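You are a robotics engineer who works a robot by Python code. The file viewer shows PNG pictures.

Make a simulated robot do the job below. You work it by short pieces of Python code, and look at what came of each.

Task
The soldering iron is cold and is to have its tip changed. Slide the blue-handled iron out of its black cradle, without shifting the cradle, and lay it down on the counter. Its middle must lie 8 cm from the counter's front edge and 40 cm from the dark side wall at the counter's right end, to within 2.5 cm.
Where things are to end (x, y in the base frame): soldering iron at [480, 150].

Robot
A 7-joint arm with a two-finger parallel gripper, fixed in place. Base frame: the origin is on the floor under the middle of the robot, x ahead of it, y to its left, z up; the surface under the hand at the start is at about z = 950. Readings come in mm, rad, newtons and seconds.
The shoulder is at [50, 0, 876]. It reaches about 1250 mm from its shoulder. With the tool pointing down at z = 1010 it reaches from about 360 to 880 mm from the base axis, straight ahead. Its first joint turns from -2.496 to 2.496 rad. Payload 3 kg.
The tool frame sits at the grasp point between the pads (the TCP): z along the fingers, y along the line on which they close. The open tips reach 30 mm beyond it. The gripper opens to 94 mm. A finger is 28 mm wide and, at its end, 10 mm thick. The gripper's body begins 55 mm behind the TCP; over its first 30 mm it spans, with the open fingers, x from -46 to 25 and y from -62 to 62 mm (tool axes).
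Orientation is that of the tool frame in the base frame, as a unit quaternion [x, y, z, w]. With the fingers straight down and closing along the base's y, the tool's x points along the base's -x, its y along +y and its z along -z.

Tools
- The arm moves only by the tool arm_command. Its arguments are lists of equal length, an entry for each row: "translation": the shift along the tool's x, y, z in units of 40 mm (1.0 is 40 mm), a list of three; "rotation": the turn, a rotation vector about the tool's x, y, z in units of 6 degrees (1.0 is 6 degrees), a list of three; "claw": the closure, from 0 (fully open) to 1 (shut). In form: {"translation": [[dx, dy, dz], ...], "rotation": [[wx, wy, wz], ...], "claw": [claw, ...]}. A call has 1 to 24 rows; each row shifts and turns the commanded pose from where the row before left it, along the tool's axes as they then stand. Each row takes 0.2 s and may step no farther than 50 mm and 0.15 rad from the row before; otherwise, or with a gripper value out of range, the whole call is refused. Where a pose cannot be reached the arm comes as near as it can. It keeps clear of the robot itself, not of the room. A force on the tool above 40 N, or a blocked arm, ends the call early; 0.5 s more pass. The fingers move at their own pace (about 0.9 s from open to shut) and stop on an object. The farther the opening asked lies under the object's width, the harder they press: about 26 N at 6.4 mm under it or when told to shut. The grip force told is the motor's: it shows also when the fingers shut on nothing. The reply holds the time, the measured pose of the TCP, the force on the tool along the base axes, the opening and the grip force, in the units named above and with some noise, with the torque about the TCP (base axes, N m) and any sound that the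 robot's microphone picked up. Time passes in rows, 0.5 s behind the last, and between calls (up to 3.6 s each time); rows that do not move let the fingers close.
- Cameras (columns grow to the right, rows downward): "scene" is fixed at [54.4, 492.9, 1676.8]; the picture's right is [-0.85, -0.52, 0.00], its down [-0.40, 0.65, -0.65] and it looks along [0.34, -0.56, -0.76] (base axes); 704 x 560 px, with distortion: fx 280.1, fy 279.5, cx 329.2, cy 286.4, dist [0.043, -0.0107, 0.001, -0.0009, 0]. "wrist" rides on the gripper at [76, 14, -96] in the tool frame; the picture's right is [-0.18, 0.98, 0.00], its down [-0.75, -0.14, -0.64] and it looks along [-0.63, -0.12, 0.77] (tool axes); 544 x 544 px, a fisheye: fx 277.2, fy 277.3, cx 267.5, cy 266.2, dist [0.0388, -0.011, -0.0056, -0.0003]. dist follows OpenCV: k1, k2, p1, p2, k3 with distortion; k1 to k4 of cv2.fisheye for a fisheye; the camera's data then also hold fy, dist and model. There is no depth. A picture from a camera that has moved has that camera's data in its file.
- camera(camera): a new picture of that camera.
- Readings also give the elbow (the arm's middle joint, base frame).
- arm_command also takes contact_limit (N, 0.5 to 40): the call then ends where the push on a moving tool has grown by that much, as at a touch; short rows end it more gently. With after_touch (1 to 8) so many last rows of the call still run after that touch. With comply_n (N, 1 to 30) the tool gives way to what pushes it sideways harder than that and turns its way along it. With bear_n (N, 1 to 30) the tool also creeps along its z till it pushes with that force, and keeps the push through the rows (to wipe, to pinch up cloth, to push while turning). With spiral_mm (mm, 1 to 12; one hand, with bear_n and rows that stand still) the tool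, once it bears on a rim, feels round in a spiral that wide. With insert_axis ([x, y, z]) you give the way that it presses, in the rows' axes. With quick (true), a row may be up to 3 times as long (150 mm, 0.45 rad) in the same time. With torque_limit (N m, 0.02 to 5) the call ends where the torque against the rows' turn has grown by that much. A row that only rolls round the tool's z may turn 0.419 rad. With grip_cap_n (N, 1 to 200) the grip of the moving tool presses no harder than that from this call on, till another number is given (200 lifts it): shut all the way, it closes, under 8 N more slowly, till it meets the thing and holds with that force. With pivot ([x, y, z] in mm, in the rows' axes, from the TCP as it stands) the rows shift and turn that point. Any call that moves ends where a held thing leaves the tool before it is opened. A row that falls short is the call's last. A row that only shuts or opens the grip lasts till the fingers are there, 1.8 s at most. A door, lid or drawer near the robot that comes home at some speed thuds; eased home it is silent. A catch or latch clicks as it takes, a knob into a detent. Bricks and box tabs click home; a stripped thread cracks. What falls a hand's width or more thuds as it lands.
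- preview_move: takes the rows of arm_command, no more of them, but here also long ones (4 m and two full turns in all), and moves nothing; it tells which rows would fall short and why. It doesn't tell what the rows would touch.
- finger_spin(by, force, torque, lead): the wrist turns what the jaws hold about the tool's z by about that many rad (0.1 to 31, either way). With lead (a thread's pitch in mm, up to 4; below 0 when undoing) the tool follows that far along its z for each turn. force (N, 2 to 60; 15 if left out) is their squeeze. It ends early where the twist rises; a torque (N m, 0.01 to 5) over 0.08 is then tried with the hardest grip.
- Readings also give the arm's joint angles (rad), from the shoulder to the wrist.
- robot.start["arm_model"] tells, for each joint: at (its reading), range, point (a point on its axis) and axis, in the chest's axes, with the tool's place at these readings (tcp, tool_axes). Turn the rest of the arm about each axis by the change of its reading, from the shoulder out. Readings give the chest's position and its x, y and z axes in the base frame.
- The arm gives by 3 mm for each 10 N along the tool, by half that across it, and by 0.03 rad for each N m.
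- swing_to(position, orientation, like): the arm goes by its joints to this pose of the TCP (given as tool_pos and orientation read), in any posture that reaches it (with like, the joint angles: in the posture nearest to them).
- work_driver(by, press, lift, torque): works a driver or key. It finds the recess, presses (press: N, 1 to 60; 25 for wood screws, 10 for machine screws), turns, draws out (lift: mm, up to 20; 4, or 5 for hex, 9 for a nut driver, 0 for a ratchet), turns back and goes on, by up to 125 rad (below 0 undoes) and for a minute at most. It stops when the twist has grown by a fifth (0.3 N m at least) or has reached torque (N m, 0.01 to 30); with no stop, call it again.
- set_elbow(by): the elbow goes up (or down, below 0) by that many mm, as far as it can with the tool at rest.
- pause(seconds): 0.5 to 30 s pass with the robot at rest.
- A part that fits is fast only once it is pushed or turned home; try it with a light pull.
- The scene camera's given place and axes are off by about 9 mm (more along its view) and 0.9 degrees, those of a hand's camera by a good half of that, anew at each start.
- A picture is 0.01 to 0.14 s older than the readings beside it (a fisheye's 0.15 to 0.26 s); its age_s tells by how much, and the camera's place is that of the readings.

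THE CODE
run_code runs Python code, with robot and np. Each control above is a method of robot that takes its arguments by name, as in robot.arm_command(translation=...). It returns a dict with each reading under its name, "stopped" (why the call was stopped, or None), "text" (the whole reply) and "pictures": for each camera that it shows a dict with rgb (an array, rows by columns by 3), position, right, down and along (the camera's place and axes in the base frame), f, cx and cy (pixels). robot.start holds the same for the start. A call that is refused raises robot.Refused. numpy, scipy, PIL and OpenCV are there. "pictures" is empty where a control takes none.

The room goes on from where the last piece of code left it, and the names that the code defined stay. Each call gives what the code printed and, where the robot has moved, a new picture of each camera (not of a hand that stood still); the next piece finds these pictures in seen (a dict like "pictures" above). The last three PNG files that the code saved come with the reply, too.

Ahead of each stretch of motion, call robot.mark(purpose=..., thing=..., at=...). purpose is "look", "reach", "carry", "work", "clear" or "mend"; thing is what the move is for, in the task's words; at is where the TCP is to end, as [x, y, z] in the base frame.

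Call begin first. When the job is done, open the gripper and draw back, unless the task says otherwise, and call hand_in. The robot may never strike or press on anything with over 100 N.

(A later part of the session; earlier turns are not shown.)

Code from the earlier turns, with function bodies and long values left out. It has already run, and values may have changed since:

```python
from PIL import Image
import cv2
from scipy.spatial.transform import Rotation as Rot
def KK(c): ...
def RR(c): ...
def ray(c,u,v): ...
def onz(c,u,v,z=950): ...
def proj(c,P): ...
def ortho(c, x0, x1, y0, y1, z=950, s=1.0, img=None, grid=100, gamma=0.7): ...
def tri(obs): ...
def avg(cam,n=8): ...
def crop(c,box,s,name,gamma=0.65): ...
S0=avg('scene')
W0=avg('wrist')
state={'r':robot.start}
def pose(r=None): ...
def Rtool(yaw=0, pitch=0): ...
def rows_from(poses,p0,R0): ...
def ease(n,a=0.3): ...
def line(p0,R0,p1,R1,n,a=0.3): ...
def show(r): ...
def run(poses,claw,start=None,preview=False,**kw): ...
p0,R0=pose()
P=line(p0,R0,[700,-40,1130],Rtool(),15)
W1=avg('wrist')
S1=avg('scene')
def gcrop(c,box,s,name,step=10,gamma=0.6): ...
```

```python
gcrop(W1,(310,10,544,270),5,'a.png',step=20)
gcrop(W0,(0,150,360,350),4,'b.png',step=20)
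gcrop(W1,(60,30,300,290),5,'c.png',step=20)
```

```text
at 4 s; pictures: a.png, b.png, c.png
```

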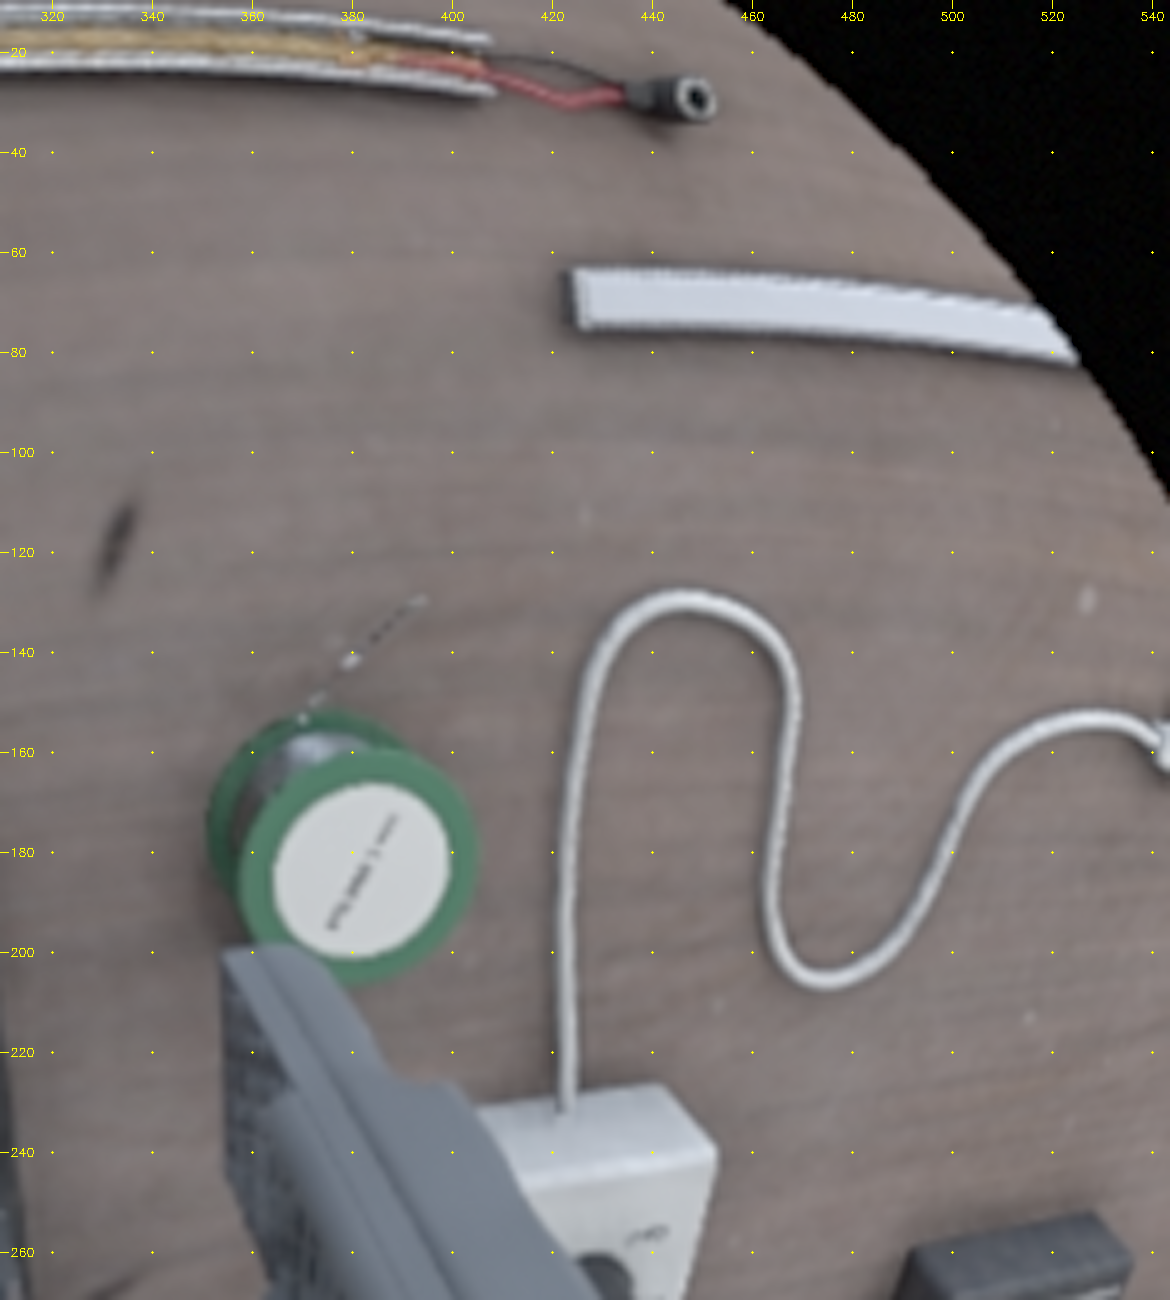

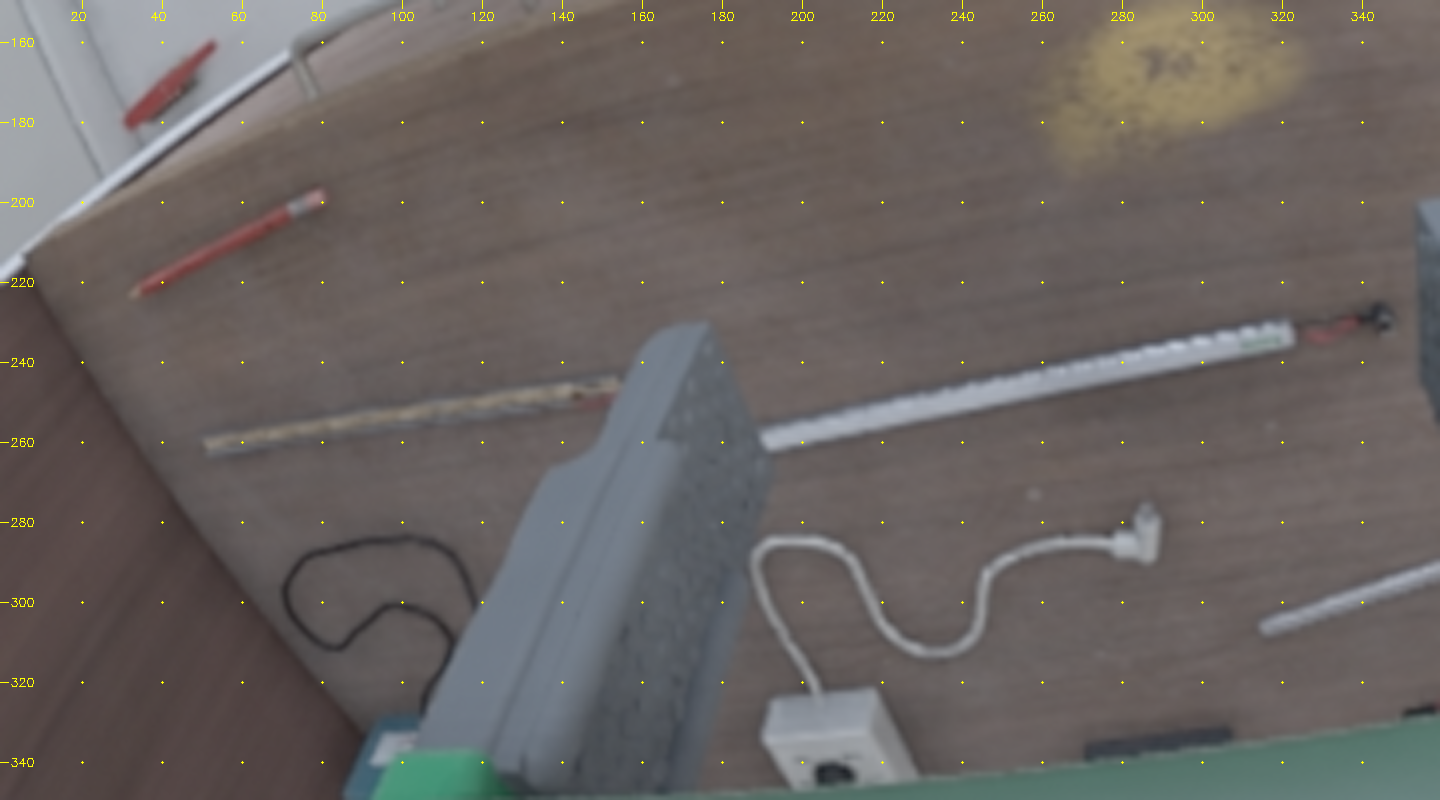

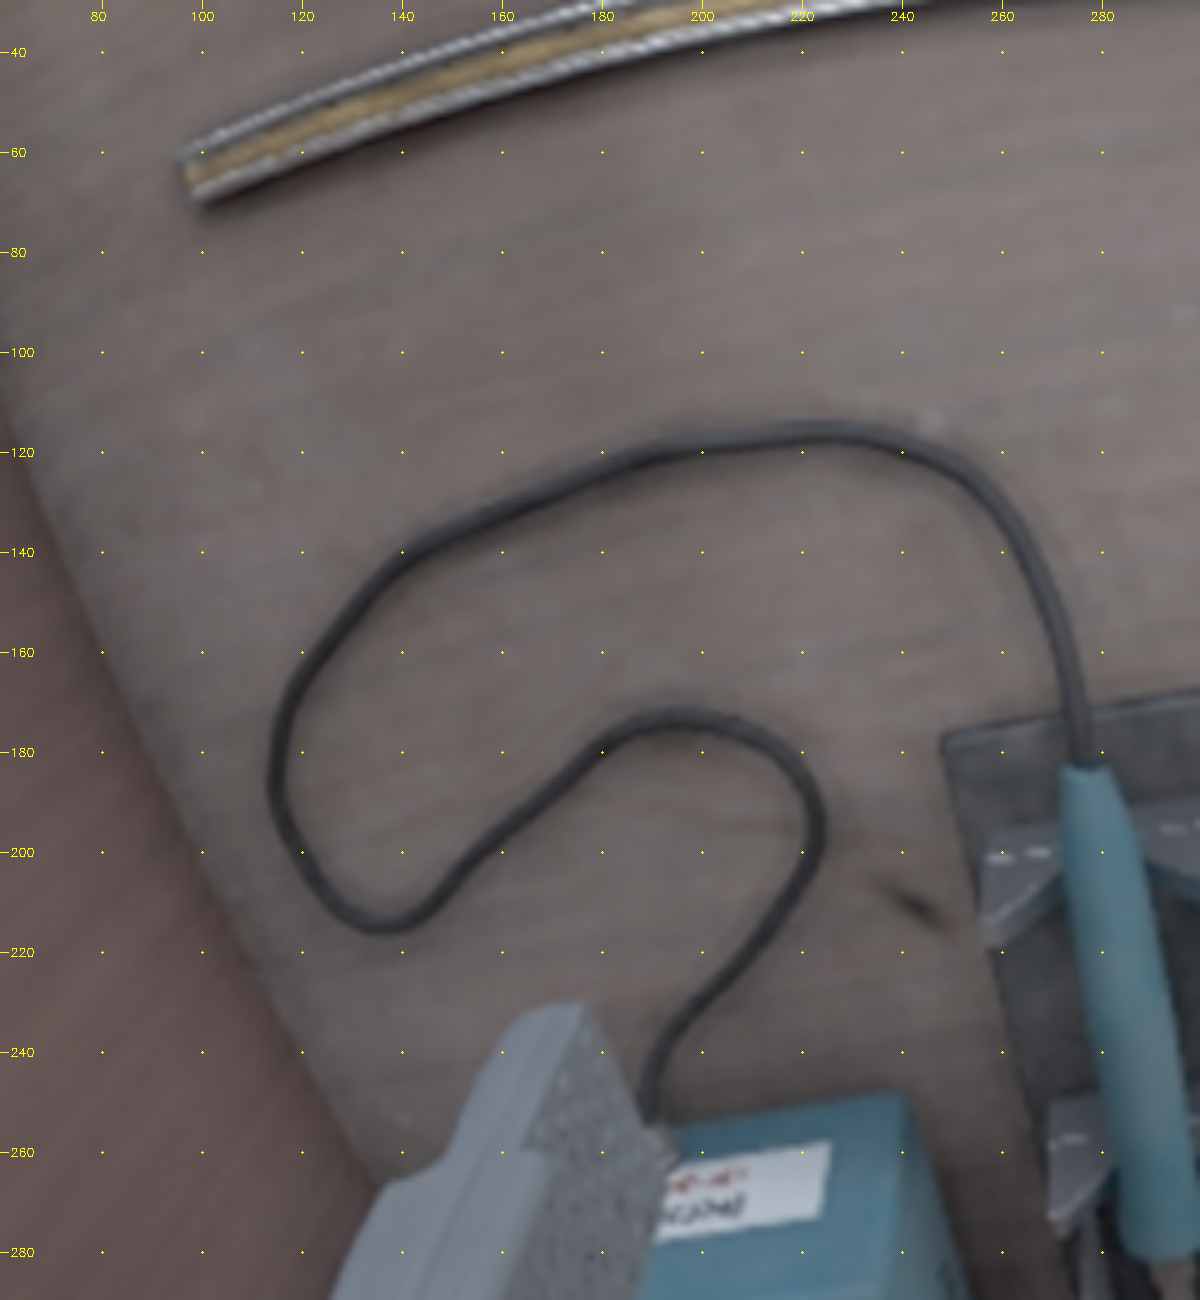

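```python
from scipy.optimize import least_squares
cams={'S':S1,'W0':W0,'W1':W1}
obs={
'stick':{'S':(311.5,248.3),'W0':(51,261.3),'W1':(97,65)},
'eraser':{'S':(309.3,291),'W0':(80.5,198.7)},
'ptip':{'S':(331.3,259.5),'W0':(32.5,223.3)},
'plug1':{'S':(161,381.7),'W0':(345,228.7)},
'plug2':{'S':(249,304.3),'W1':(446,29.5)},
'barend':{'S':(244.5,293.3),'W1':(425,69)},
'barend2':{'S':(174,368.5),'W0':(322.5,233)},
'burn':{'S':(253.3,271.6),'W1':(333.3,118)},
'speck':{'S':(193.5,322.4),'W0':(258,273),'W1':(527,129.5)},
'speck2':{'S':(165,356.5),'W0':(317.3,256)},
'stain':{'S':(221.5,380),'W0':(288.5,166)},
'spool':{'S':(230.1,266.3),'W1':(381.8,183.7)},
'boxcord':{'S':(202.5,273.3),'W0':(204,322.8),'W1':(423,231.5)},
'boxc':{'S':(195,280.7),'W0':(218.5,321.5),'W1':(442,226.5)},
'boxtop':{'S':(192.5,273.5),'W0':(222.5,330),'W1':(453,239.5)},
'base1':{'S':(250,261),'W1':(303.5,167)},
'base2':{'S':(260,251.8),'W1':(247.7,176.8)},
'base3':{'S':(211.3,242.6),'W1':(318.3,303)},
'stn':{'S':(248,239.8),'W1':(240.5,248)},
'tail':{'S':(253,249.7),'W1':(276.7,183)},
'collar':{'S':(229,239),'W1':(293.5,278)},
'tip':{'S':(216.5,232.5),'W1':(299.8,320)},
'Vr_l':{'S':(243,248.6),'W1':(305.5,209)},
'Vr_r':{'S':(251.7,242),'W1':(257,216.5)},
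'Vf_r':{'S':(237,235),'W1':(270.7,275)},
'G_far_r':{'S':(216,226),'W1':(287.5,335)},
}
def adj(k,c,x):
    c=dict(c)
    d=x[0:6] if k.startswith('S') else x[6:12]
    R=RR(c); c['position']=np.array(c['position'])+R.T@d[:3]
    R2=Rot.from_rotvec(np.radians(d[3:])).as_matrix()@R
    c['right'],c['down'],c['along']=R2; return c
def ba(obs,extra=None):
    names=list(obs); X0=[tri([(cams[k],*uv) for k,uv in obs[n].items()])[0] for n in names]
    def res(x):
        C={k:adj(k,c,x) for k,c in cams.items()}; X=x[12:].reshape(-1,3); o=[]
        for n,Pn in zip(names,X):
            for k,uv in obs[n].items(): o+=list((proj(C[k],Pn)[0]-uv)/(0.5 if k.startswith('S') else 0.8))
        o+=list(x[:3]/6)+list(x[3:6]/0.55)+list(x[6:9]/3)+list(x[9:12]/0.32)
        D=dict(zip(names,X))
        for n in ['burn','speck','speck2','stain']: o.append((D[n][2]-950)/2)
        if extra: o+=extra(C,D)
        return np.array(o)
    s=least_squares(res,np.r_[np.zeros(12),np.ravel(X0)],loss='soft_l1')
    x=s.x; C={k:adj(k,c,x) for k,c in cams.items()}
    print(np.round(x[:12],2))
    D=dict(zip(names,x[12:].reshape(-1,3)))
    for n in names: print(n,np.round(D[n],1),{k:np.round(proj(C[k],D[n])[0]-uv,1).tolist() for k,uv in obs[n].items()})
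    return x[:12],C,D
xc,C,D=ba(obs)
# finger tips as seen by the wrist camera, in the tool frame
p,R=pose()
for uv in [(354,200),(176.5,230)]:
    for c in (W1,C['W1']):
        d=R.inv().apply(ray(c,*uv)); o=R.inv().apply(c['position']-p); print(uv,np.round(o+d*(30-o[2])/d[2],1))
```

```text
[-9.43 -5.47 -8.6  -0.62  0.12 -1.14 -0.91 -0.8  -0.52  0.    0.22 -0.11]
stick [ 561.4 -187.7  952.6] {'S': [-0.1, -0.4], 'W0': [0.5, -0.6], 'W1': [-0.1, -0.1]}
eraser [443.1   7.4 960.2] {'S': [-0.1, -0.5], 'W0': [0.3, -0.5]}
ptip [ 455.3 -163.   958.9] {'S': [0.1, 0.1], 'W0': [-0.1, 0.2]}
plug1 [608.5 466.2 960.3] {'S': [0.0, 0.0], 'W0': [0.0, 0.0]}
plug2 [585.5 152.7 955.3] {'S': [-0.2, -0.0], 'W1': [-0.1, -0.1]}
barend [629.9 124.  955.4] {'S': [-0.0, -0.0], 'W1': [-0.0, -0.0]}
barend2 [609.5 424.8 961. ] {'S': [-0.1, -0.1], 'W0': [-0.1, -0.3]}
burn [676.4  26.  950. ] {'S': [0.1, 0.0], 'W1': [0.0, 0.0]}
speck [690.9 290.4 949.4] {'S': [0.2, 0.1], 'W0': [-0.1, 0.0], 'W1': [0.3, 0.2]}
speck2 [669.2 412.1 950.1] {'S': [-0.0, 0.1], 'W0': [-0.2, 0.1]}
stain [480.9 383.4 949.8] {'S': [-0.5, -0.1], 'W0': [-0.3, -0.5]}
spool [741.3  65.  978.3] {'S': [0.3, 0.1], 'W1': [0.1, 0.2]}
boxcord [819.6 130.  961.2] {'S': [-0.0, -0.1], 'W0': [0.4, 1.9], 'W1': [-0.2, -0.5]}
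boxc [823.5 164.3 952.1] {'S': [0.1, -0.0], 'W0': [0.1, -0.1], 'W1': [0.0, 0.1]}
boxtop [822.5 163.8 982.4] {'S': [-0.4, 1.3], 'W0': [-5.8, 1.2], 'W1': [-0.1, -0.2]}
base1 [723.1 -10.2 951.5] {'S': [0.1, 0.0], 'W1': [0.0, 0.0]}
base2 [723.  -69.  952.5] {'S': [0.1, -0.0], 'W1': [0.1, 0.0]}
base3 [924.8 -11.7 957.1] {'S': [-0.1, -0.1], 'W1': [-0.0, -0.2]}
stn [808.3 -97.7 957.2] {'S': [0.0, 0.0], 'W1': [0.0, 0.0]}
tail [721.5 -38.9 986.9] {'S': [0.4, 0.0], 'W1': [0.1, 0.1]}
collar [842.1 -39.6 987.1] {'S': [0.4, 0.3], 'W1': [0.1, 0.4]}
tip [909.1 -40.4 995.9] {'S': [-0.3, -0.5], 'W1': [-0.0, -0.4]}
Vr_l [747.5 -16.4 997.8] {'S': [0.3, 0.1], 'W1': [0.1, 0.1]}
Vr_r [748.1 -63.1 995.8] {'S': [-0.1, -0.0], 'W1': [-0.0, -0.0]}
Vf_r [ 819.8  -63.  1000.8] {'S': [0.0, 0.0], 'W1': [0.0, 0.0]}
G_far_r [ 924.8  -59.5 1007. ] {'S': [-0.0, -0.1], 'W1': [-0.0, -0.1]}
(354, 200) [ 8.3 45.5 30. ]
(354, 200) [ 9.4 44.3 30. ]
(176.5, 230) [  8.  -50.8  30. ]
(176.5, 230) [  9.4 -52.   30. ]
at 4 s; pictures: none, as the robot has not moved
```

```python
gcrop(W1,(335,185,405,275),10,'a.png')
gcrop(W1,(135,215,205,305),10,'b.png')
pW1,RW1=pose()
def extra(C,D):
    c=C['W1']; o=RW1.inv().apply(c['position']-pW1); Q=[]
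    for uv in [(354.3,200.3),(176.3,230.3)]:
        d=RW1.inv().apply(ray(c,*uv)); Q.append(o+d*(30-o[2])/d[2])
    return [(Q[0][1]+Q[1][1])/2/0.5,(Q[0][0]-Q[1][0])/0.7,(Q[0][1]-Q[1][1]-94.5)/1.5]
xc,C,D=ba(obs,extra)
print(extra(C,D))
```

```text
[-10.25  -4.07  -9.9   -0.53   0.18  -1.14   2.49  -2.29  -0.02   0.04
   0.17  -0.14]
stick [ 561.5 -184.   951.1] {'S': [-0.2, -0.3], 'W0': [0.4, -0.6], 'W1': [-0.1, -0.0]}
eraser [443.6  10.1 957.6] {'S': [-0.1, -0.4], 'W0': [0.2, -0.4]}
ptip [ 455.8 -160.5  956.3] {'S': [0.1, 0.2], 'W0': [-0.1, 0.3]}
plug1 [608.2 469.9 959.9] {'S': [0.0, 0.0], 'W0': [0.0, 0.1]}
plug2 [585.6 156.3 954.3] {'S': [-0.2, -0.0], 'W1': [-0.1, -0.1]}
barend [629.9 127.6 954.4] {'S': [-0.0, -0.0], 'W1': [-0.0, -0.0]}
barend2 [609.  428.5 961. ] {'S': [-0.1, -0.1], 'W0': [-0.1, -0.3]}
burn [676.2  29.6 949.6] {'S': [0.1, -0.1], 'W1': [0.1, 0.0]}
speck [690.8 294.1 948.7] {'S': [0.2, 0.1], 'W0': [-0.2, 0.1], 'W1': [0.4, 0.2]}
speck2 [668.5 415.9 950.1] {'S': [-0.0, 0.1], 'W0': [-0.2, 0.1]}
stain [480.5 387.2 949.8] {'S': [-0.5, -0.1], 'W0': [-0.4, -0.6]}
spool [741.3  68.6 977.3] {'S': [0.3, 0.1], 'W1': [0.1, 0.2]}
boxcord [819.7 133.8 960. ] {'S': [-0.0, -0.0], 'W0': [0.3, 1.9], 'W1': [-0.2, -0.5]}
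boxc [823.6 168.1 951. ] {'S': [0.1, 0.0], 'W0': [0.1, -0.1], 'W1': [0.0, 0.1]}
boxtop [822.5 167.5 981.3] {'S': [-0.4, 1.3], 'W0': [-5.8, 1.2], 'W1': [-0.1, -0.2]}
base1 [723.1  -6.5 950.4] {'S': [0.1, 0.0], 'W1': [0.0, 0.0]}
base2 [723.  -65.3 951.3] {'S': [0.1, -0.0], 'W1': [0.1, 0.0]}
base3 [925.   -8.  955.8] {'S': [-0.1, -0.2], 'W1': [-0.0, -0.2]}
stn [808.4 -94.  955.8] {'S': [0.0, 0.0], 'W1': [0.0, 0.0]}
tail [721.4 -35.2 985.8] {'S': [0.4, 0.0], 'W1': [0.1, 0.1]}
collar [842.2 -35.9 985.9] {'S': [0.4, 0.3], 'W1': [0.1, 0.4]}
tip [909.2 -36.7 994.7] {'S': [-0.3, -0.5], 'W1': [-0.0, -0.5]}
Vr_l [747.4 -12.7 996.8] {'S': [0.3, 0.1], 'W1': [0.1, 0.1]}
Vr_r [748.  -59.3 994.7] {'S': [-0.1, -0.0], 'W1': [-0.0, -0.0]}
Vf_r [819.8 -59.4 999.6] {'S': [0.0, 0.0], 'W1': [0.0, 0.0]}
G_far_r [ 925.   -55.9 1005.7] {'S': [-0.0, -0.1], 'W1': [-0.0, -0.1]}
[np.float64(-0.16736807716801394), np.float64(-0.15031440370685395), np.float64(0.7733407654623837)]
at 4 s; pictures: a.png, b.png
```

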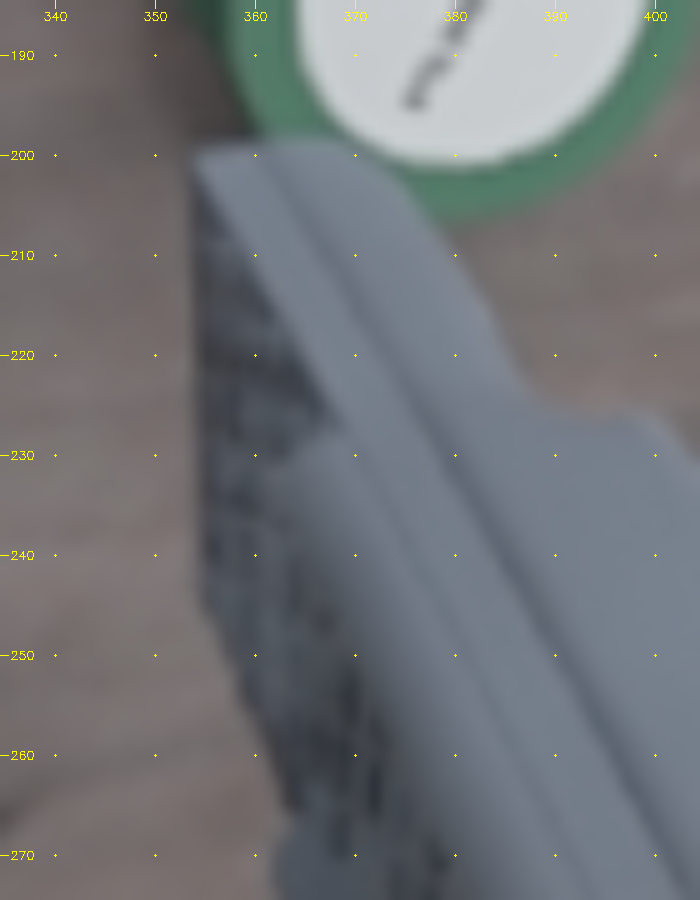

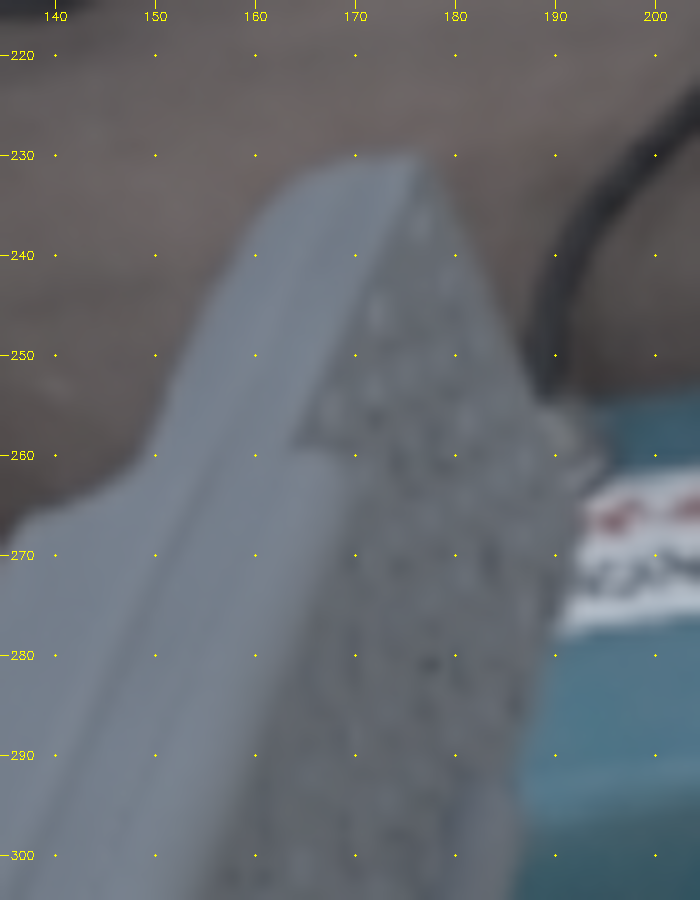

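```python
robot.mark(purpose="reach",thing="soldering iron",at=[785,-36,1010])
p0,R0=pose()
P=line(p0,R0,[785,-36,1052],Rtool(),6,a=0.4)
r=run(P,[0.1,0.2,0.3,0.4,0.45,0.45])
W2=avg('wrist'); S2=avg('scene')
gcrop(W2,(170,40,390,350),4,'a.png',step=20)
gcrop(S2,(195,200,285,285),12,'b.png')
```

```text
rows 6 max step 27.6 max turn 0.001
t: 5.3
tool_pos: [786.2, -36.5, 1051.7]
orientation: [0.001, 1.0, 0.0, 0.003]
force: [-0.2, 0.6, -1.2]
ft_torque: [0.03, 0.01, -0.03]
gripper_width: 51.9
gripper_force: 0.2
joint angles: [-0.384, 0.279, 0.281, 0.145, -0.367, 0.545, -0.079]
elbow: [516.5, -17.3, 1343.9]
joints allow a turn about the tool's z of: [3.316, -2.967]
chest position: [0.7, 1.0, 961.1]
chest axes: [[1.0, -0.0002, -0.0001], [0.0002, 1.0, 0.0], [0.0001, 0.0, 1.0]]
at 5 s; pictures: scene, wrist, a.png, b.png
```

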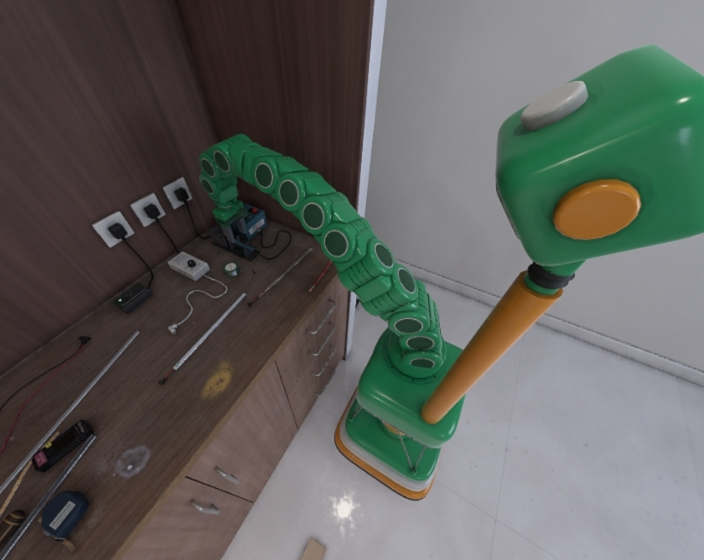

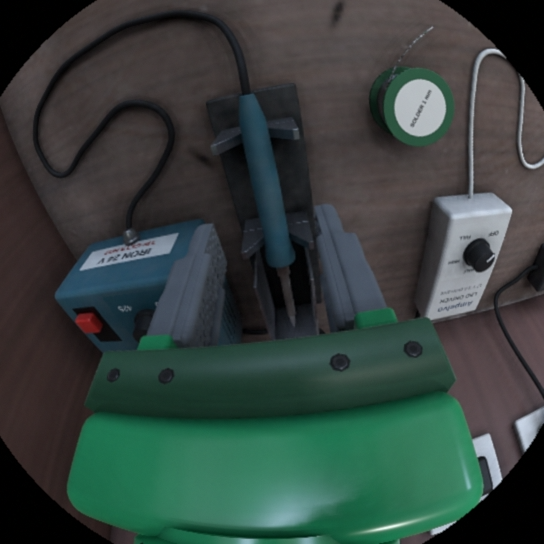

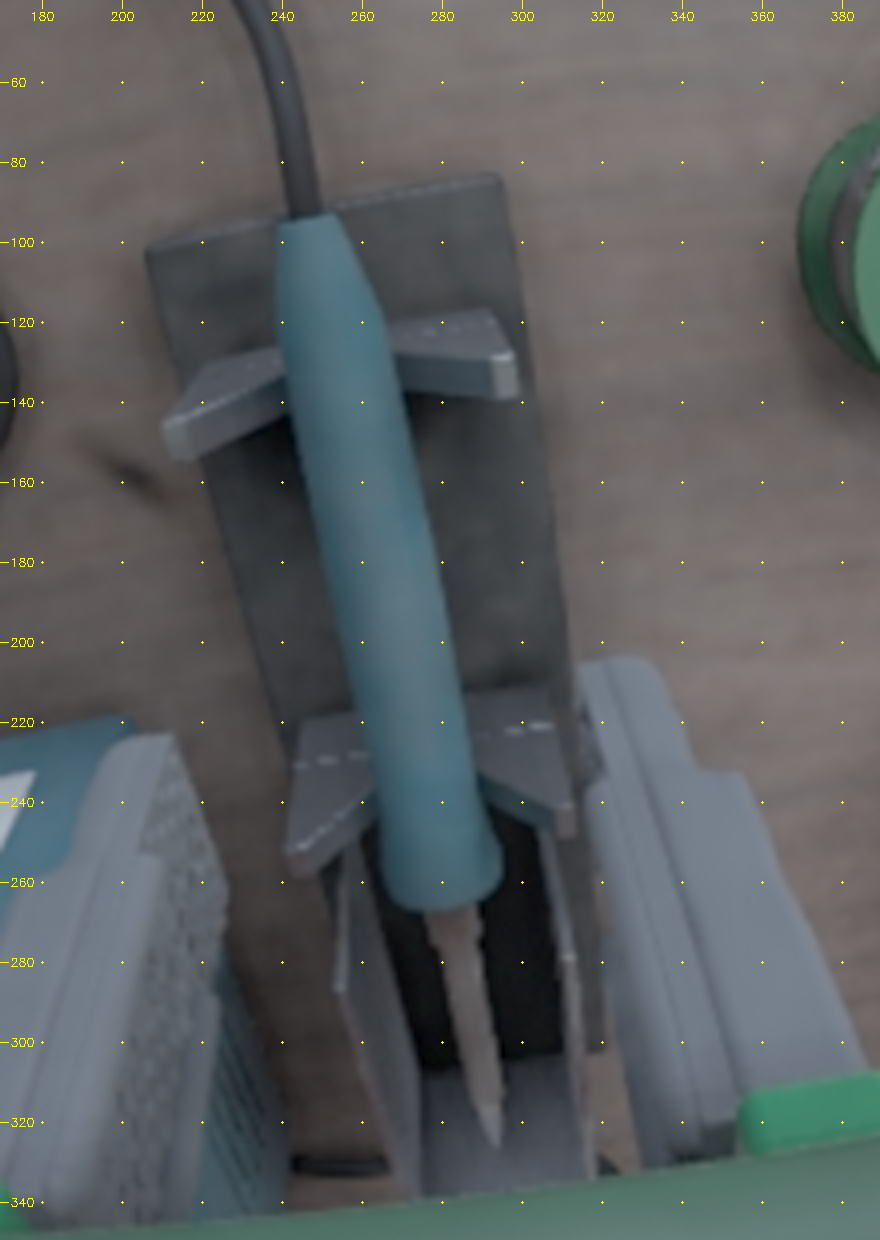

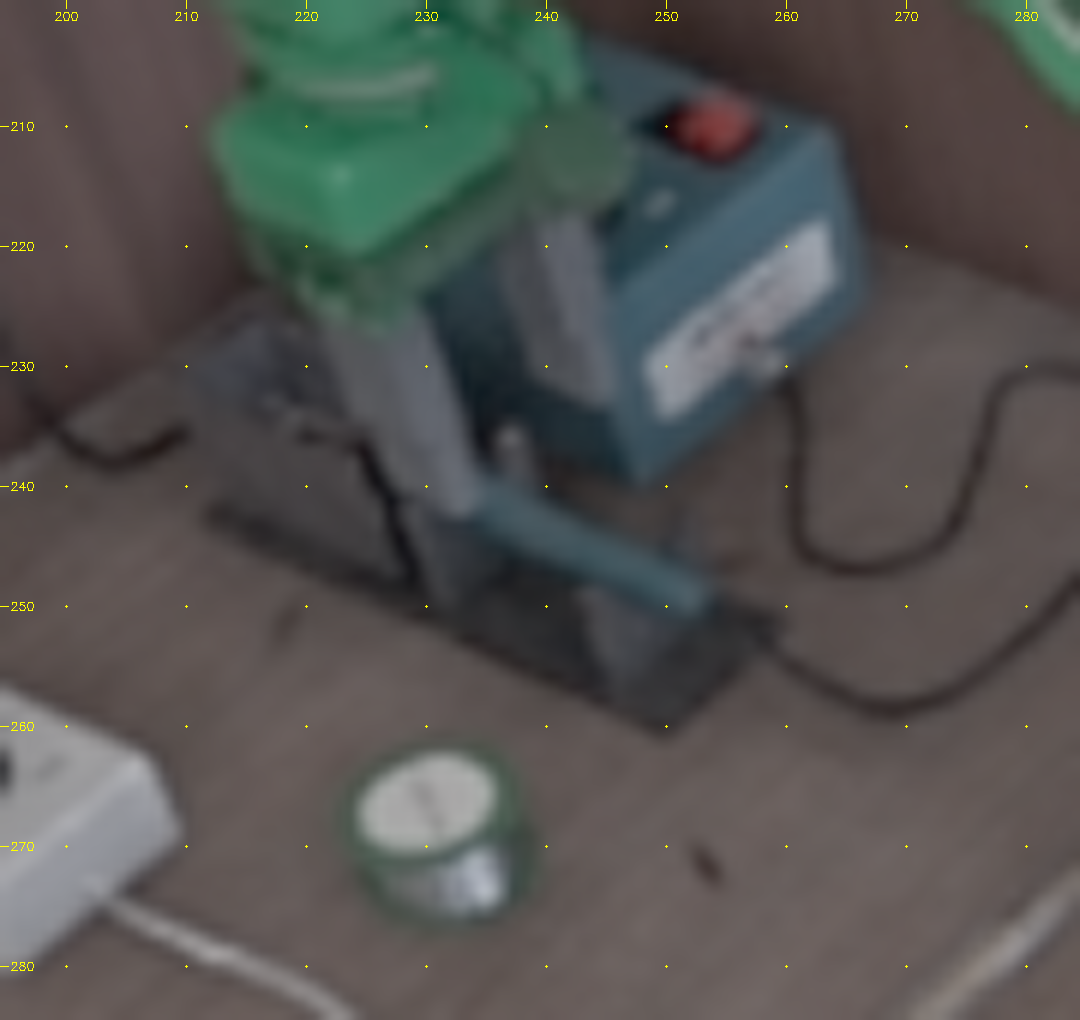

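```python
cams['W2']=W2
add={'tail':(246,93.8),'tip':(294,326.5),'base1':(294.3,83),'base2':(205.5,102.5),'base3':(321,302),'burn':(338.5,11),'spool':(419.5,107.5),'Vr_l':(296,133),'Vr_r':(214,149.5),'Vf_r':(244,255)}
for k,v in add.items(): obs[k]['W2']=v
obs['burn2']={'W1':(242.5,211),'W2':(202,158.5)}
obs['wire']={'W1':(394.5,129.3),'W2':(433,27.5)}
xc,C,D=ba(obs,extra)
for n in ['tail','tip','Vr_l','Vr_r','Vf_r','burn2','base1','base2']:
    print(n,tri([(C[k],*uv) for k,uv in obs[n].items() if k!='S']))
a=ortho(C['W1'],690,960,-86,14,z=987,s=4,grid=20); b=ortho(C['W2'],690,960,-86,14,z=987,s=4,grid=20); c=ortho(C['S'],690,960,-86,14,z=987,s=4,grid=20)
Image.fromarray(np.hstack([a,b,c])).save('a.png')
```

```text
[ -7.58  -6.58 -17.82  -0.33   0.11  -0.73   1.25  -1.53  -0.25  -0.54
  -0.28   0.08]
stick [ 560.1 -185.7  948.4] {'S': [-0.2, -0.2], 'W0': [-1.6, -0.5], 'W1': [0.3, 0.1]}
eraser [446.4   1.4 943.9] {'S': [-0.0, -0.2], 'W0': [0.2, -0.3]}
ptip [ 460.8 -175.4  940.4] {'S': [0.1, 0.3], 'W0': [-0.1, 0.5]}
plug1 [605.5 473.6 956.1] {'S': [0.0, 0.0], 'W0': [0.0, 0.1]}
plug2 [581.5 157.8 953.7] {'S': [-0.1, -0.0], 'W1': [-0.1, -0.1]}
barend [626.5 129.1 953.4] {'S': [0.0, 0.0], 'W1': [0.0, 0.0]}
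barend2 [606.  431.8 957.9] {'S': [-0.1, -0.1], 'W0': [-0.1, -0.3]}
burn [673.2  31.3 949.9] {'S': [-0.0, -0.3], 'W1': [1.0, -0.4], 'W2': [-0.4, 0.2]}
speck [686.3 297.8 948. ] {'S': [0.1, 0.2], 'W0': [-0.5, 0.3], 'W1': [0.5, 0.1]}
speck2 [663.1 419.6 950.1] {'S': [0.1, 0.1], 'W0': [-0.0, 0.2]}
stain [475.9 389.6 949.5] {'S': [-0.7, -0.3], 'W0': [-0.2, -1.0]}
spool [738.3  70.1 976.8] {'S': [0.5, -0.1], 'W1': [0.3, -0.2], 'W2': [-0.1, 0.2]}
boxcord [818.4 137.2 956.9] {'S': [-0.3, 0.2], 'W0': [-0.3, 2.6], 'W1': [-0.2, -0.4]}
boxc [821.7 172.  947.6] {'S': [-0.1, 0.4], 'W0': [-0.4, 0.5], 'W1': [-0.0, -0.1]}
boxtop [820.4 170.7 979.1] {'S': [-0.4, 1.4], 'W0': [-6.7, 2.1], 'W1': [-0.1, -0.2]}
base1 [719.7  -4.7 951.2] {'S': [0.1, -0.2], 'W1': [0.8, -0.5], 'W2': [-0.3, 0.3]}
base2 [720.9 -64.3 950.6] {'S': [0.1, -0.1], 'W1': [0.0, -0.1], 'W2': [0.0, 0.1]}
base3 [921.1  -4.1 955.2] {'S': [-0.1, -0.1], 'W1': [0.9, -0.3], 'W2': [-0.5, 0.1]}
stn [806.5 -92.3 954.5] {'S': [-0.0, -0.0], 'W1': [-0.0, -0.0]}
tail [719.1 -33.9 985.8] {'S': [0.4, -0.1], 'W1': [0.6, -0.2], 'W2': [-0.2, 0.2]}
collar [840.7 -34.2 984. ] {'S': [0.5, 0.3], 'W1': [0.1, 0.4]}
tip [906.5 -33.  993.1] {'S': [-0.3, -0.2], 'W1': [1.0, -0.7], 'W2': [-0.6, 0.2]}
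Vr_l [743.1 -11.5 998.8] {'S': [0.6, -0.4], 'W1': [0.4, -0.8], 'W2': [-0.0, 0.4]}
Vr_r [744.4 -56.7 995.9] {'S': [-0.1, -0.1], 'W1': [1.3, -1.1], 'W2': [-0.4, 0.4]}
Vf_r [816.1 -56.2 999.3] {'S': [0.1, 0.2], 'W1': [1.2, -0.9], 'W2': [-0.5, 0.6]}
G_far_r [ 923.9  -53.6 1003.2] {'S': [0.0, 0.0], 'W1': [0.0, 0.0]}
burn2 [760.2 -78.4 949. ] {'W1': [0.7, -0.5], 'W2': [-0.4, 0.3]}
wire [684.8  85.2 972.3] {'W1': [0.6, 0.2], 'W2': [-0.4, -0.1]}
tail (array([719.0029652 , -34.11835798, 986.12906981]), [array([ 0.4, -0.1]), array([-0.7,  0.2])])
tip (array([950.21528353, -35.44369985, 958.99828544]), [array([0.2, 0.2]), array([-0.3, -0.2])])
Vr_l (array([ 742.13119431,  -11.9566329 , 1002.12954943]), [array([ 0.3, -0. ]), array([-0.5,  0.1])])
Vr_r (array([744.25879562, -57.01025173, 997.15136634]), [array([ 0.8, -0.5]), array([-1.5,  1. ])])
Vf_r (array([819.44378427, -57.46296517, 995.56387028]), [array([ 0.5, -0.7]), array([-0.8,  1.2])])
burn2 (array([760.29279097, -78.69078255, 949.09590321]), [array([ 0.4, -0.3]), array([-0.7,  0.6])])
base1 (array([719.42722323,  -5.21373498, 953.54141481]), [array([ 0.5, -0. ]), array([-0.8,  0.1])])
base2 (array([720.82514517, -64.26787874, 951.09565596]), [array([ 0., -0.]), array([-0.1,  0. ])])
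at 5 s; pictures: a.png
```

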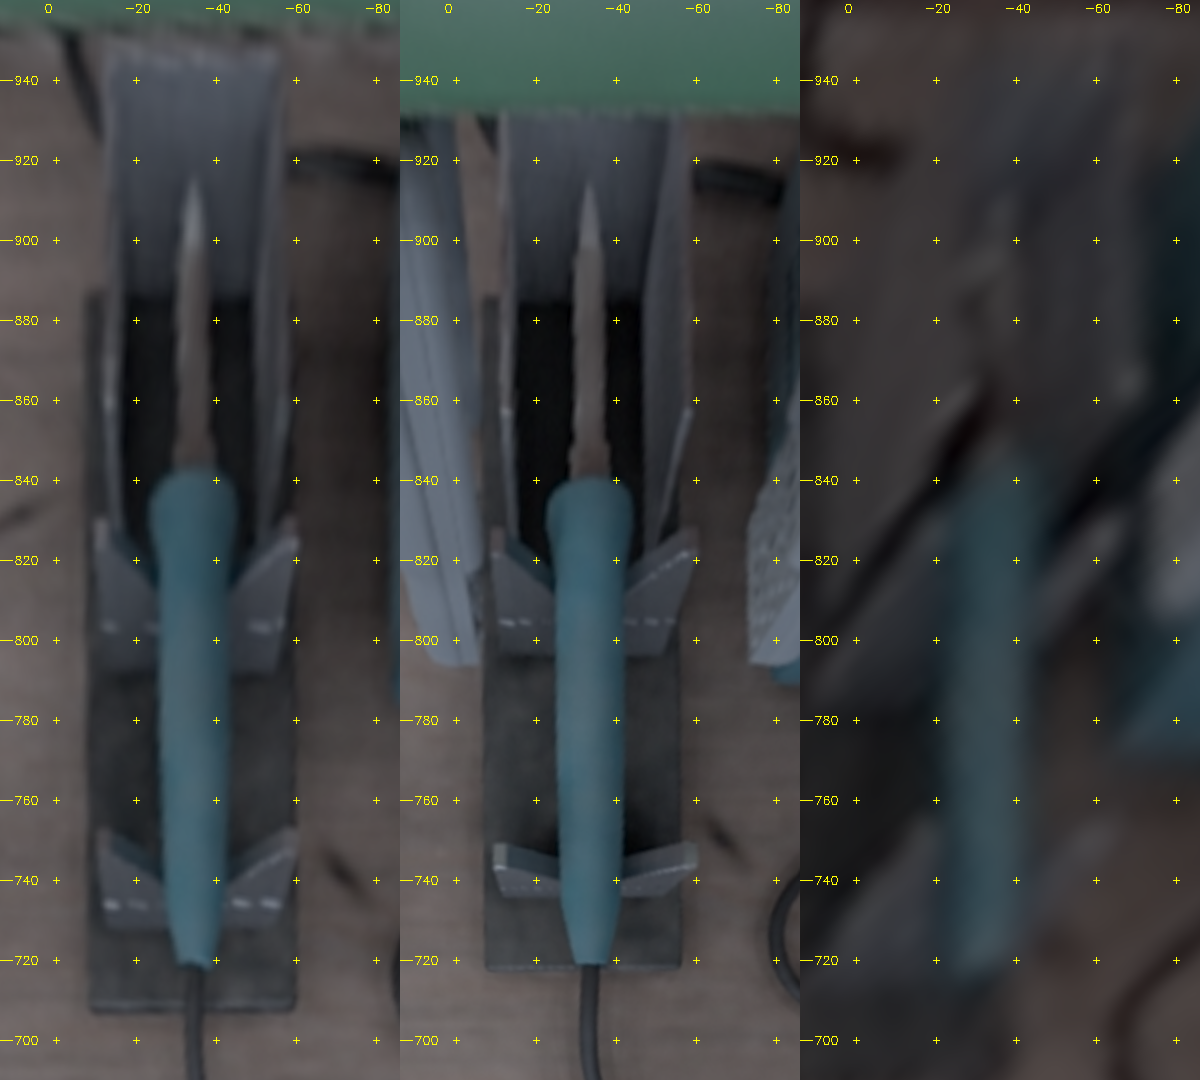

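```python
rr=[robot.camera(camera='wrist') for i in range(8)]
print(rr[0].keys())
print(np.array([q['pictures']['wrist']['position'] for q in rr]))
print(np.array([q['pictures']['wrist']['along'] for q in rr]))
if 'tool_pos' in rr[0]: print(np.array([list(q['tool_pos'])+list(q['orientation']) for q in rr]))
p,R=pose()
c=C['W2'];o=R.inv().apply(c['position']-p);print(o)
for uv,z in [((314,205.5),30),((213,223.5),30),((246,93.8),65.7),((254.5,140),65.7),((267.5,200),65.7),((280,256),65.7),((294,326.5),65.7)]:
    d=R.inv().apply(ray(c,*uv)); print(uv,np.round(o+d*(z-o[2])/d[2],1))
```

```text
dict_keys(['stopped', 'text', 'taken', 'pictures'])
[[ 709.5  -22.1 1146.1]
 [ 709.5  -22.1 1146.1]
 [ 709.5  -22.1 1146.1]
 [ 709.5  -22.1 1146.1]
 [ 709.5  -22.1 1146.1]
 [ 709.5  -22.1 1146.1]
 [ 709.5  -22.1 1146.1]
 [ 709.5  -22.1 1146.1]]
[[ 0.6362 -0.1194 -0.7622]
 [ 0.6362 -0.1194 -0.7622]
 [ 0.6362 -0.1194 -0.7622]
 [ 0.6362 -0.1194 -0.7622]
 [ 0.6362 -0.1194 -0.7622]
 [ 0.6362 -0.1194 -0.7622]
 [ 0.6362 -0.1194 -0.7622]
 [ 0.6362 -0.1194 -0.7622]]
[ 77.24240678  15.72046708 -94.06075419]
(314, 205.5) [11.2 27.7 30. ]
(213, 223.5) [ 10.3 -25.1  30. ]
(246, 93.8) [67.6  2.6 65.7]
(254.5, 140) [40.6  1.9 65.7]
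(267.5, 200) [ 1.1  2.2 65.7]
(280, 256) [-44.4   3.2  65.7]
(294, 326.5) [-128.     3.8   65.7]
at 5 s; pictures: none, as the robot has not moved
```

```python
robot.mark(purpose="reach",thing="soldering iron",at=[783,-35,1009])
p0,R0=pose()
g=np.array([783,-35.3,1009.0])
P=line(p0,R0,g,Rtool(),5,a=0.4); P+= [P[-1]]*3
r=run(P,[0.45,0.5,0.55,0.6,0.62,0.7,1,1])
W3=avg('wrist',4); S3=avg('scene',4)
gcrop(W3,(150,20,390,350),4,'a.png',step=20)
gcrop(S3,(195,200,285,285),12,'b.png')
```

```text
rows 8 max step 12.1 max turn 0.002
t: 7.7
tool_pos: [784.2, -36.9, 1008.9]
orientation: [0.001, 1.0, 0.0, -0.002]
force: [-0.5, 0.9, -0.6]
mean force: [-0.09, -0.01, -0.15]
ft_torque: [0.0, 0.03, -0.05]
gripper_width: 15.8
gripper_force: 25.4
joint angles: [-0.375, 0.283, 0.29, 0.173, -0.372, 0.51, -0.061]
elbow: [523.9, -20.7, 1326.9]
joints allow a turn about the tool's z of: [3.316, -2.967]
chest position: [0.7, 1.0, 961.1]
chest axes: [[1.0, -0.0002, -0.0001], [0.0002, 1.0, 0.0], [0.0001, 0.0, 1.0]]
at 8 s; pictures: scene, wrist, a.png, b.png
```

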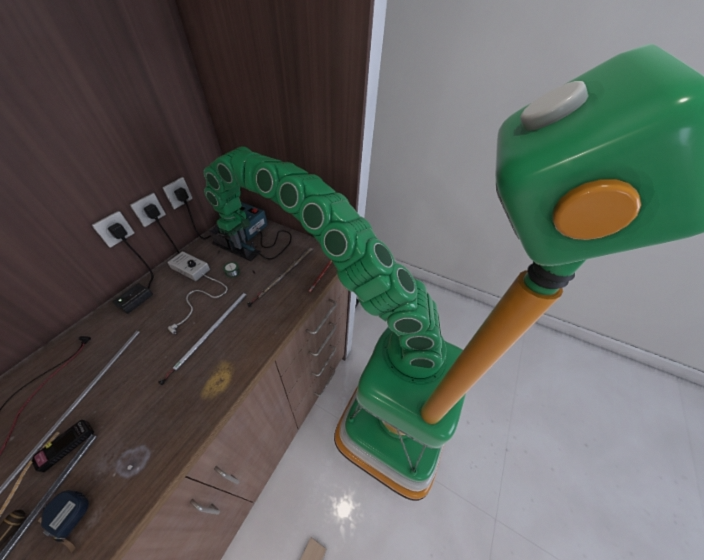

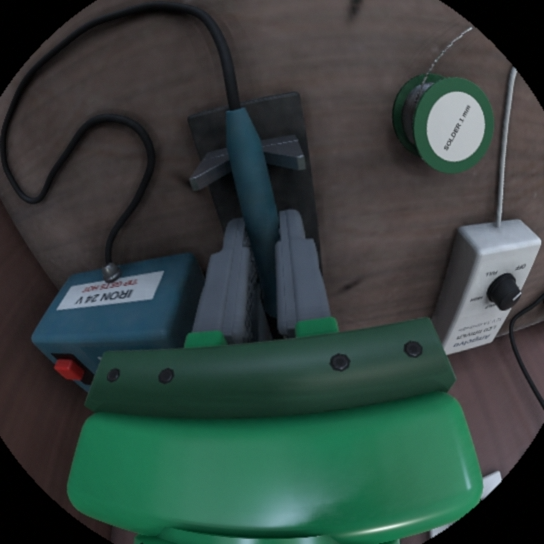

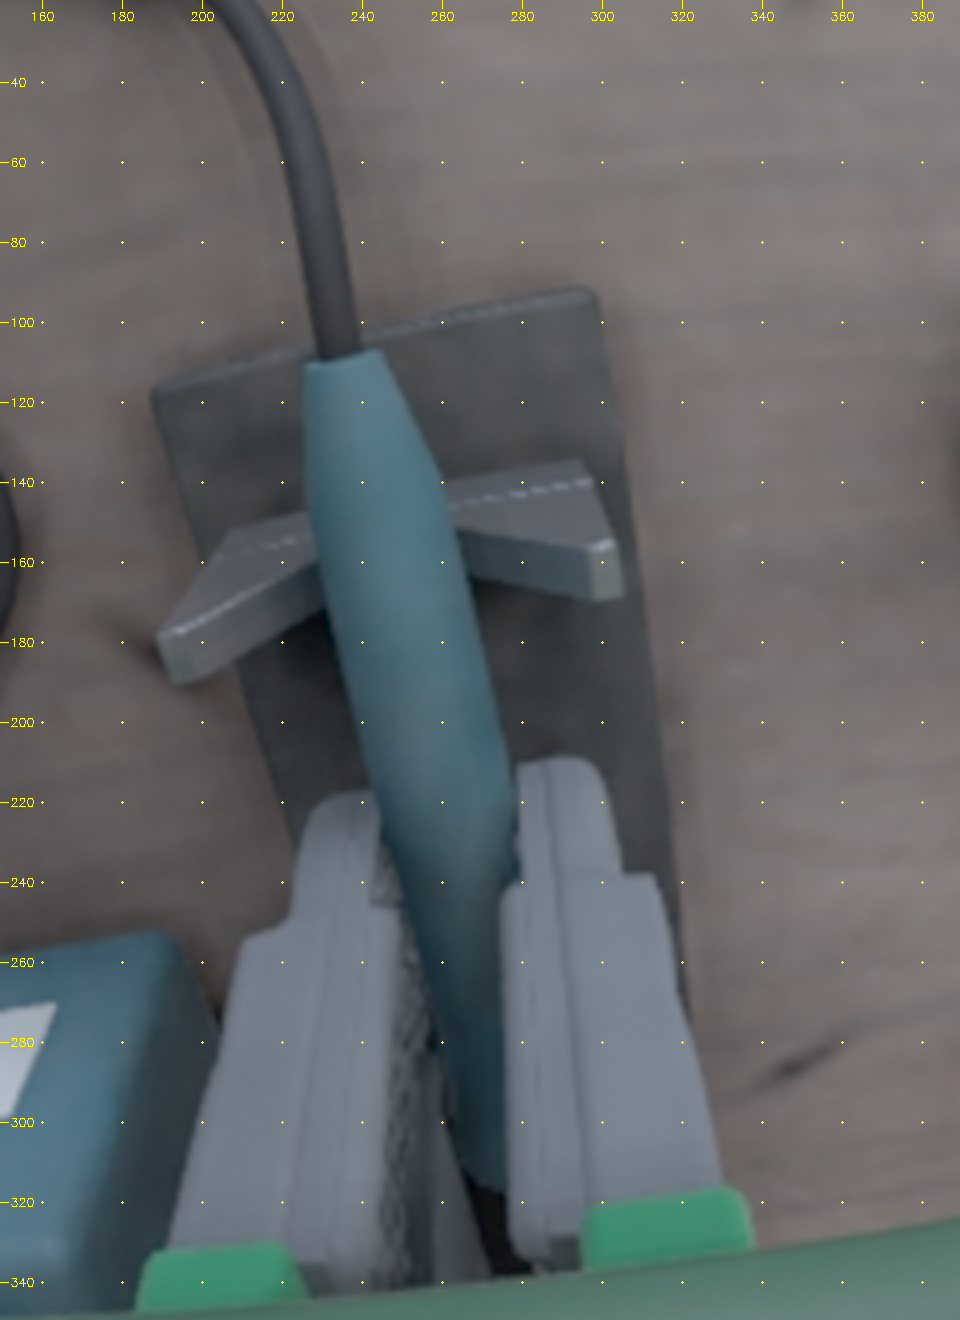

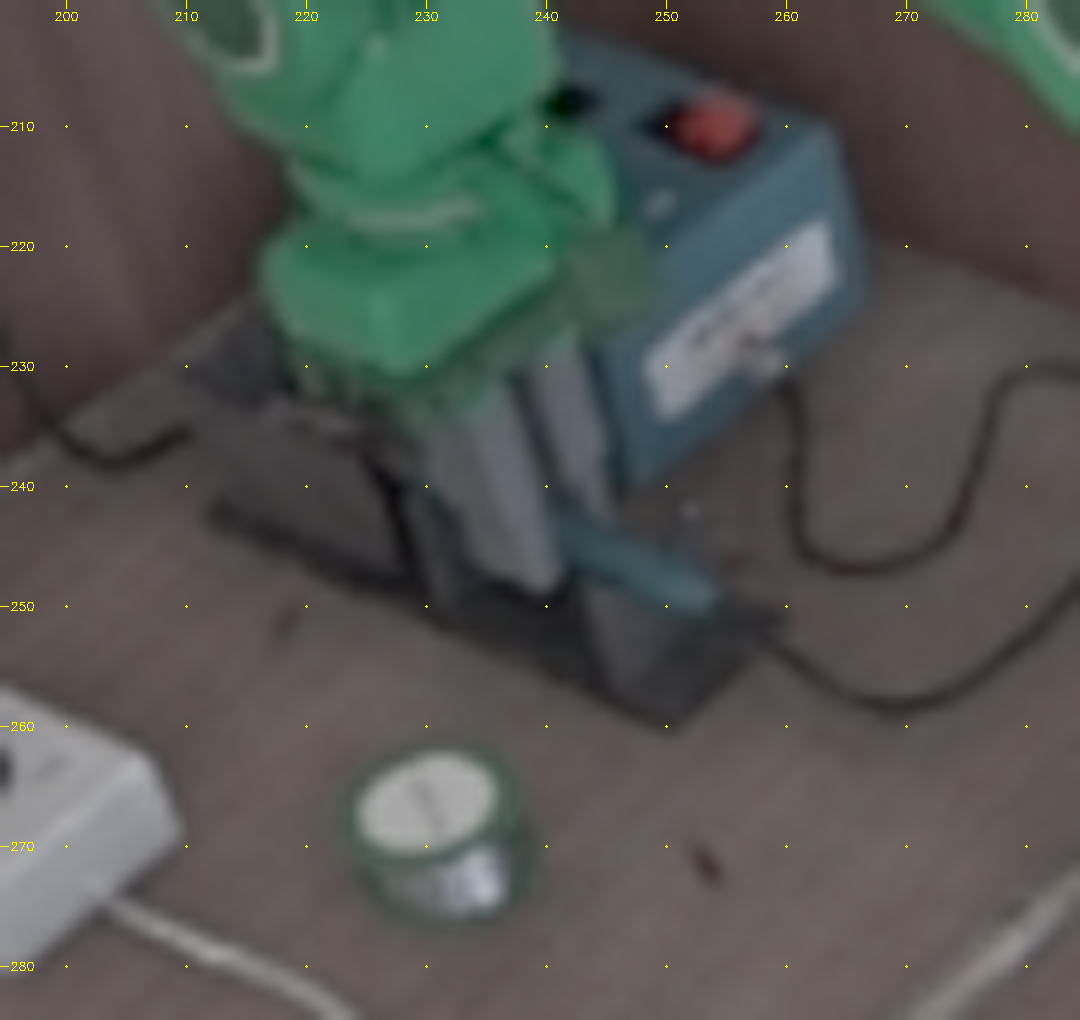

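```python
c3=adj('W',W3,xc); p3,R3=pose()
for n,uv,z in [('base1',(298.5,91),951.5),('base2',(187,116),951.5),('Vr_l',(301,162),998),('Vr_r',(192.5,184),998),('tail',(235,108.5),986),('spool',(455.5,127),976.8)]:
    print(n,np.round(onz(c3,*uv,z),1),np.round(onz(C['W2'],*obs[n]['W2'],z),1))
print(tri([(C['W2'],*obs['tail']['W2']),(C['W1'],*obs['tail']['W1']),(c3,235,108.5)]))
d=S3['rgb']-S2['rgb']
a=ortho(C['W2'],640,900,-130,110,z=951,s=2.5,grid=20); b=ortho(c3,640,900,-130,110,z=951,s=2.5,grid=20)
Image.fromarray(np.hstack([a,b])).save('a.png')
```

```text
base1 [717.9  -6.3 951.5] [719.6  -4.5 951.5]
base2 [718.9 -66.6 951.5] [720.8 -64.1 951.5]
Vr_l [742.2 -13.6 998. ] [743.1 -11.4 998. ]
Vr_r [742.9 -58.8 998. ] [743.7 -55.9 998. ]
tail [718.  -35.9 986. ] [719.  -33.7 986. ]
spool [737.3  70.  976.8] [738.1  70.1 976.8]
(array([718.20205744, -34.51713448, 988.58306931]), [array([-2.1, -0.7]), array([-0.1,  0.2]), array([2.9, 0.5])])
at 8 s; pictures: a.png
```

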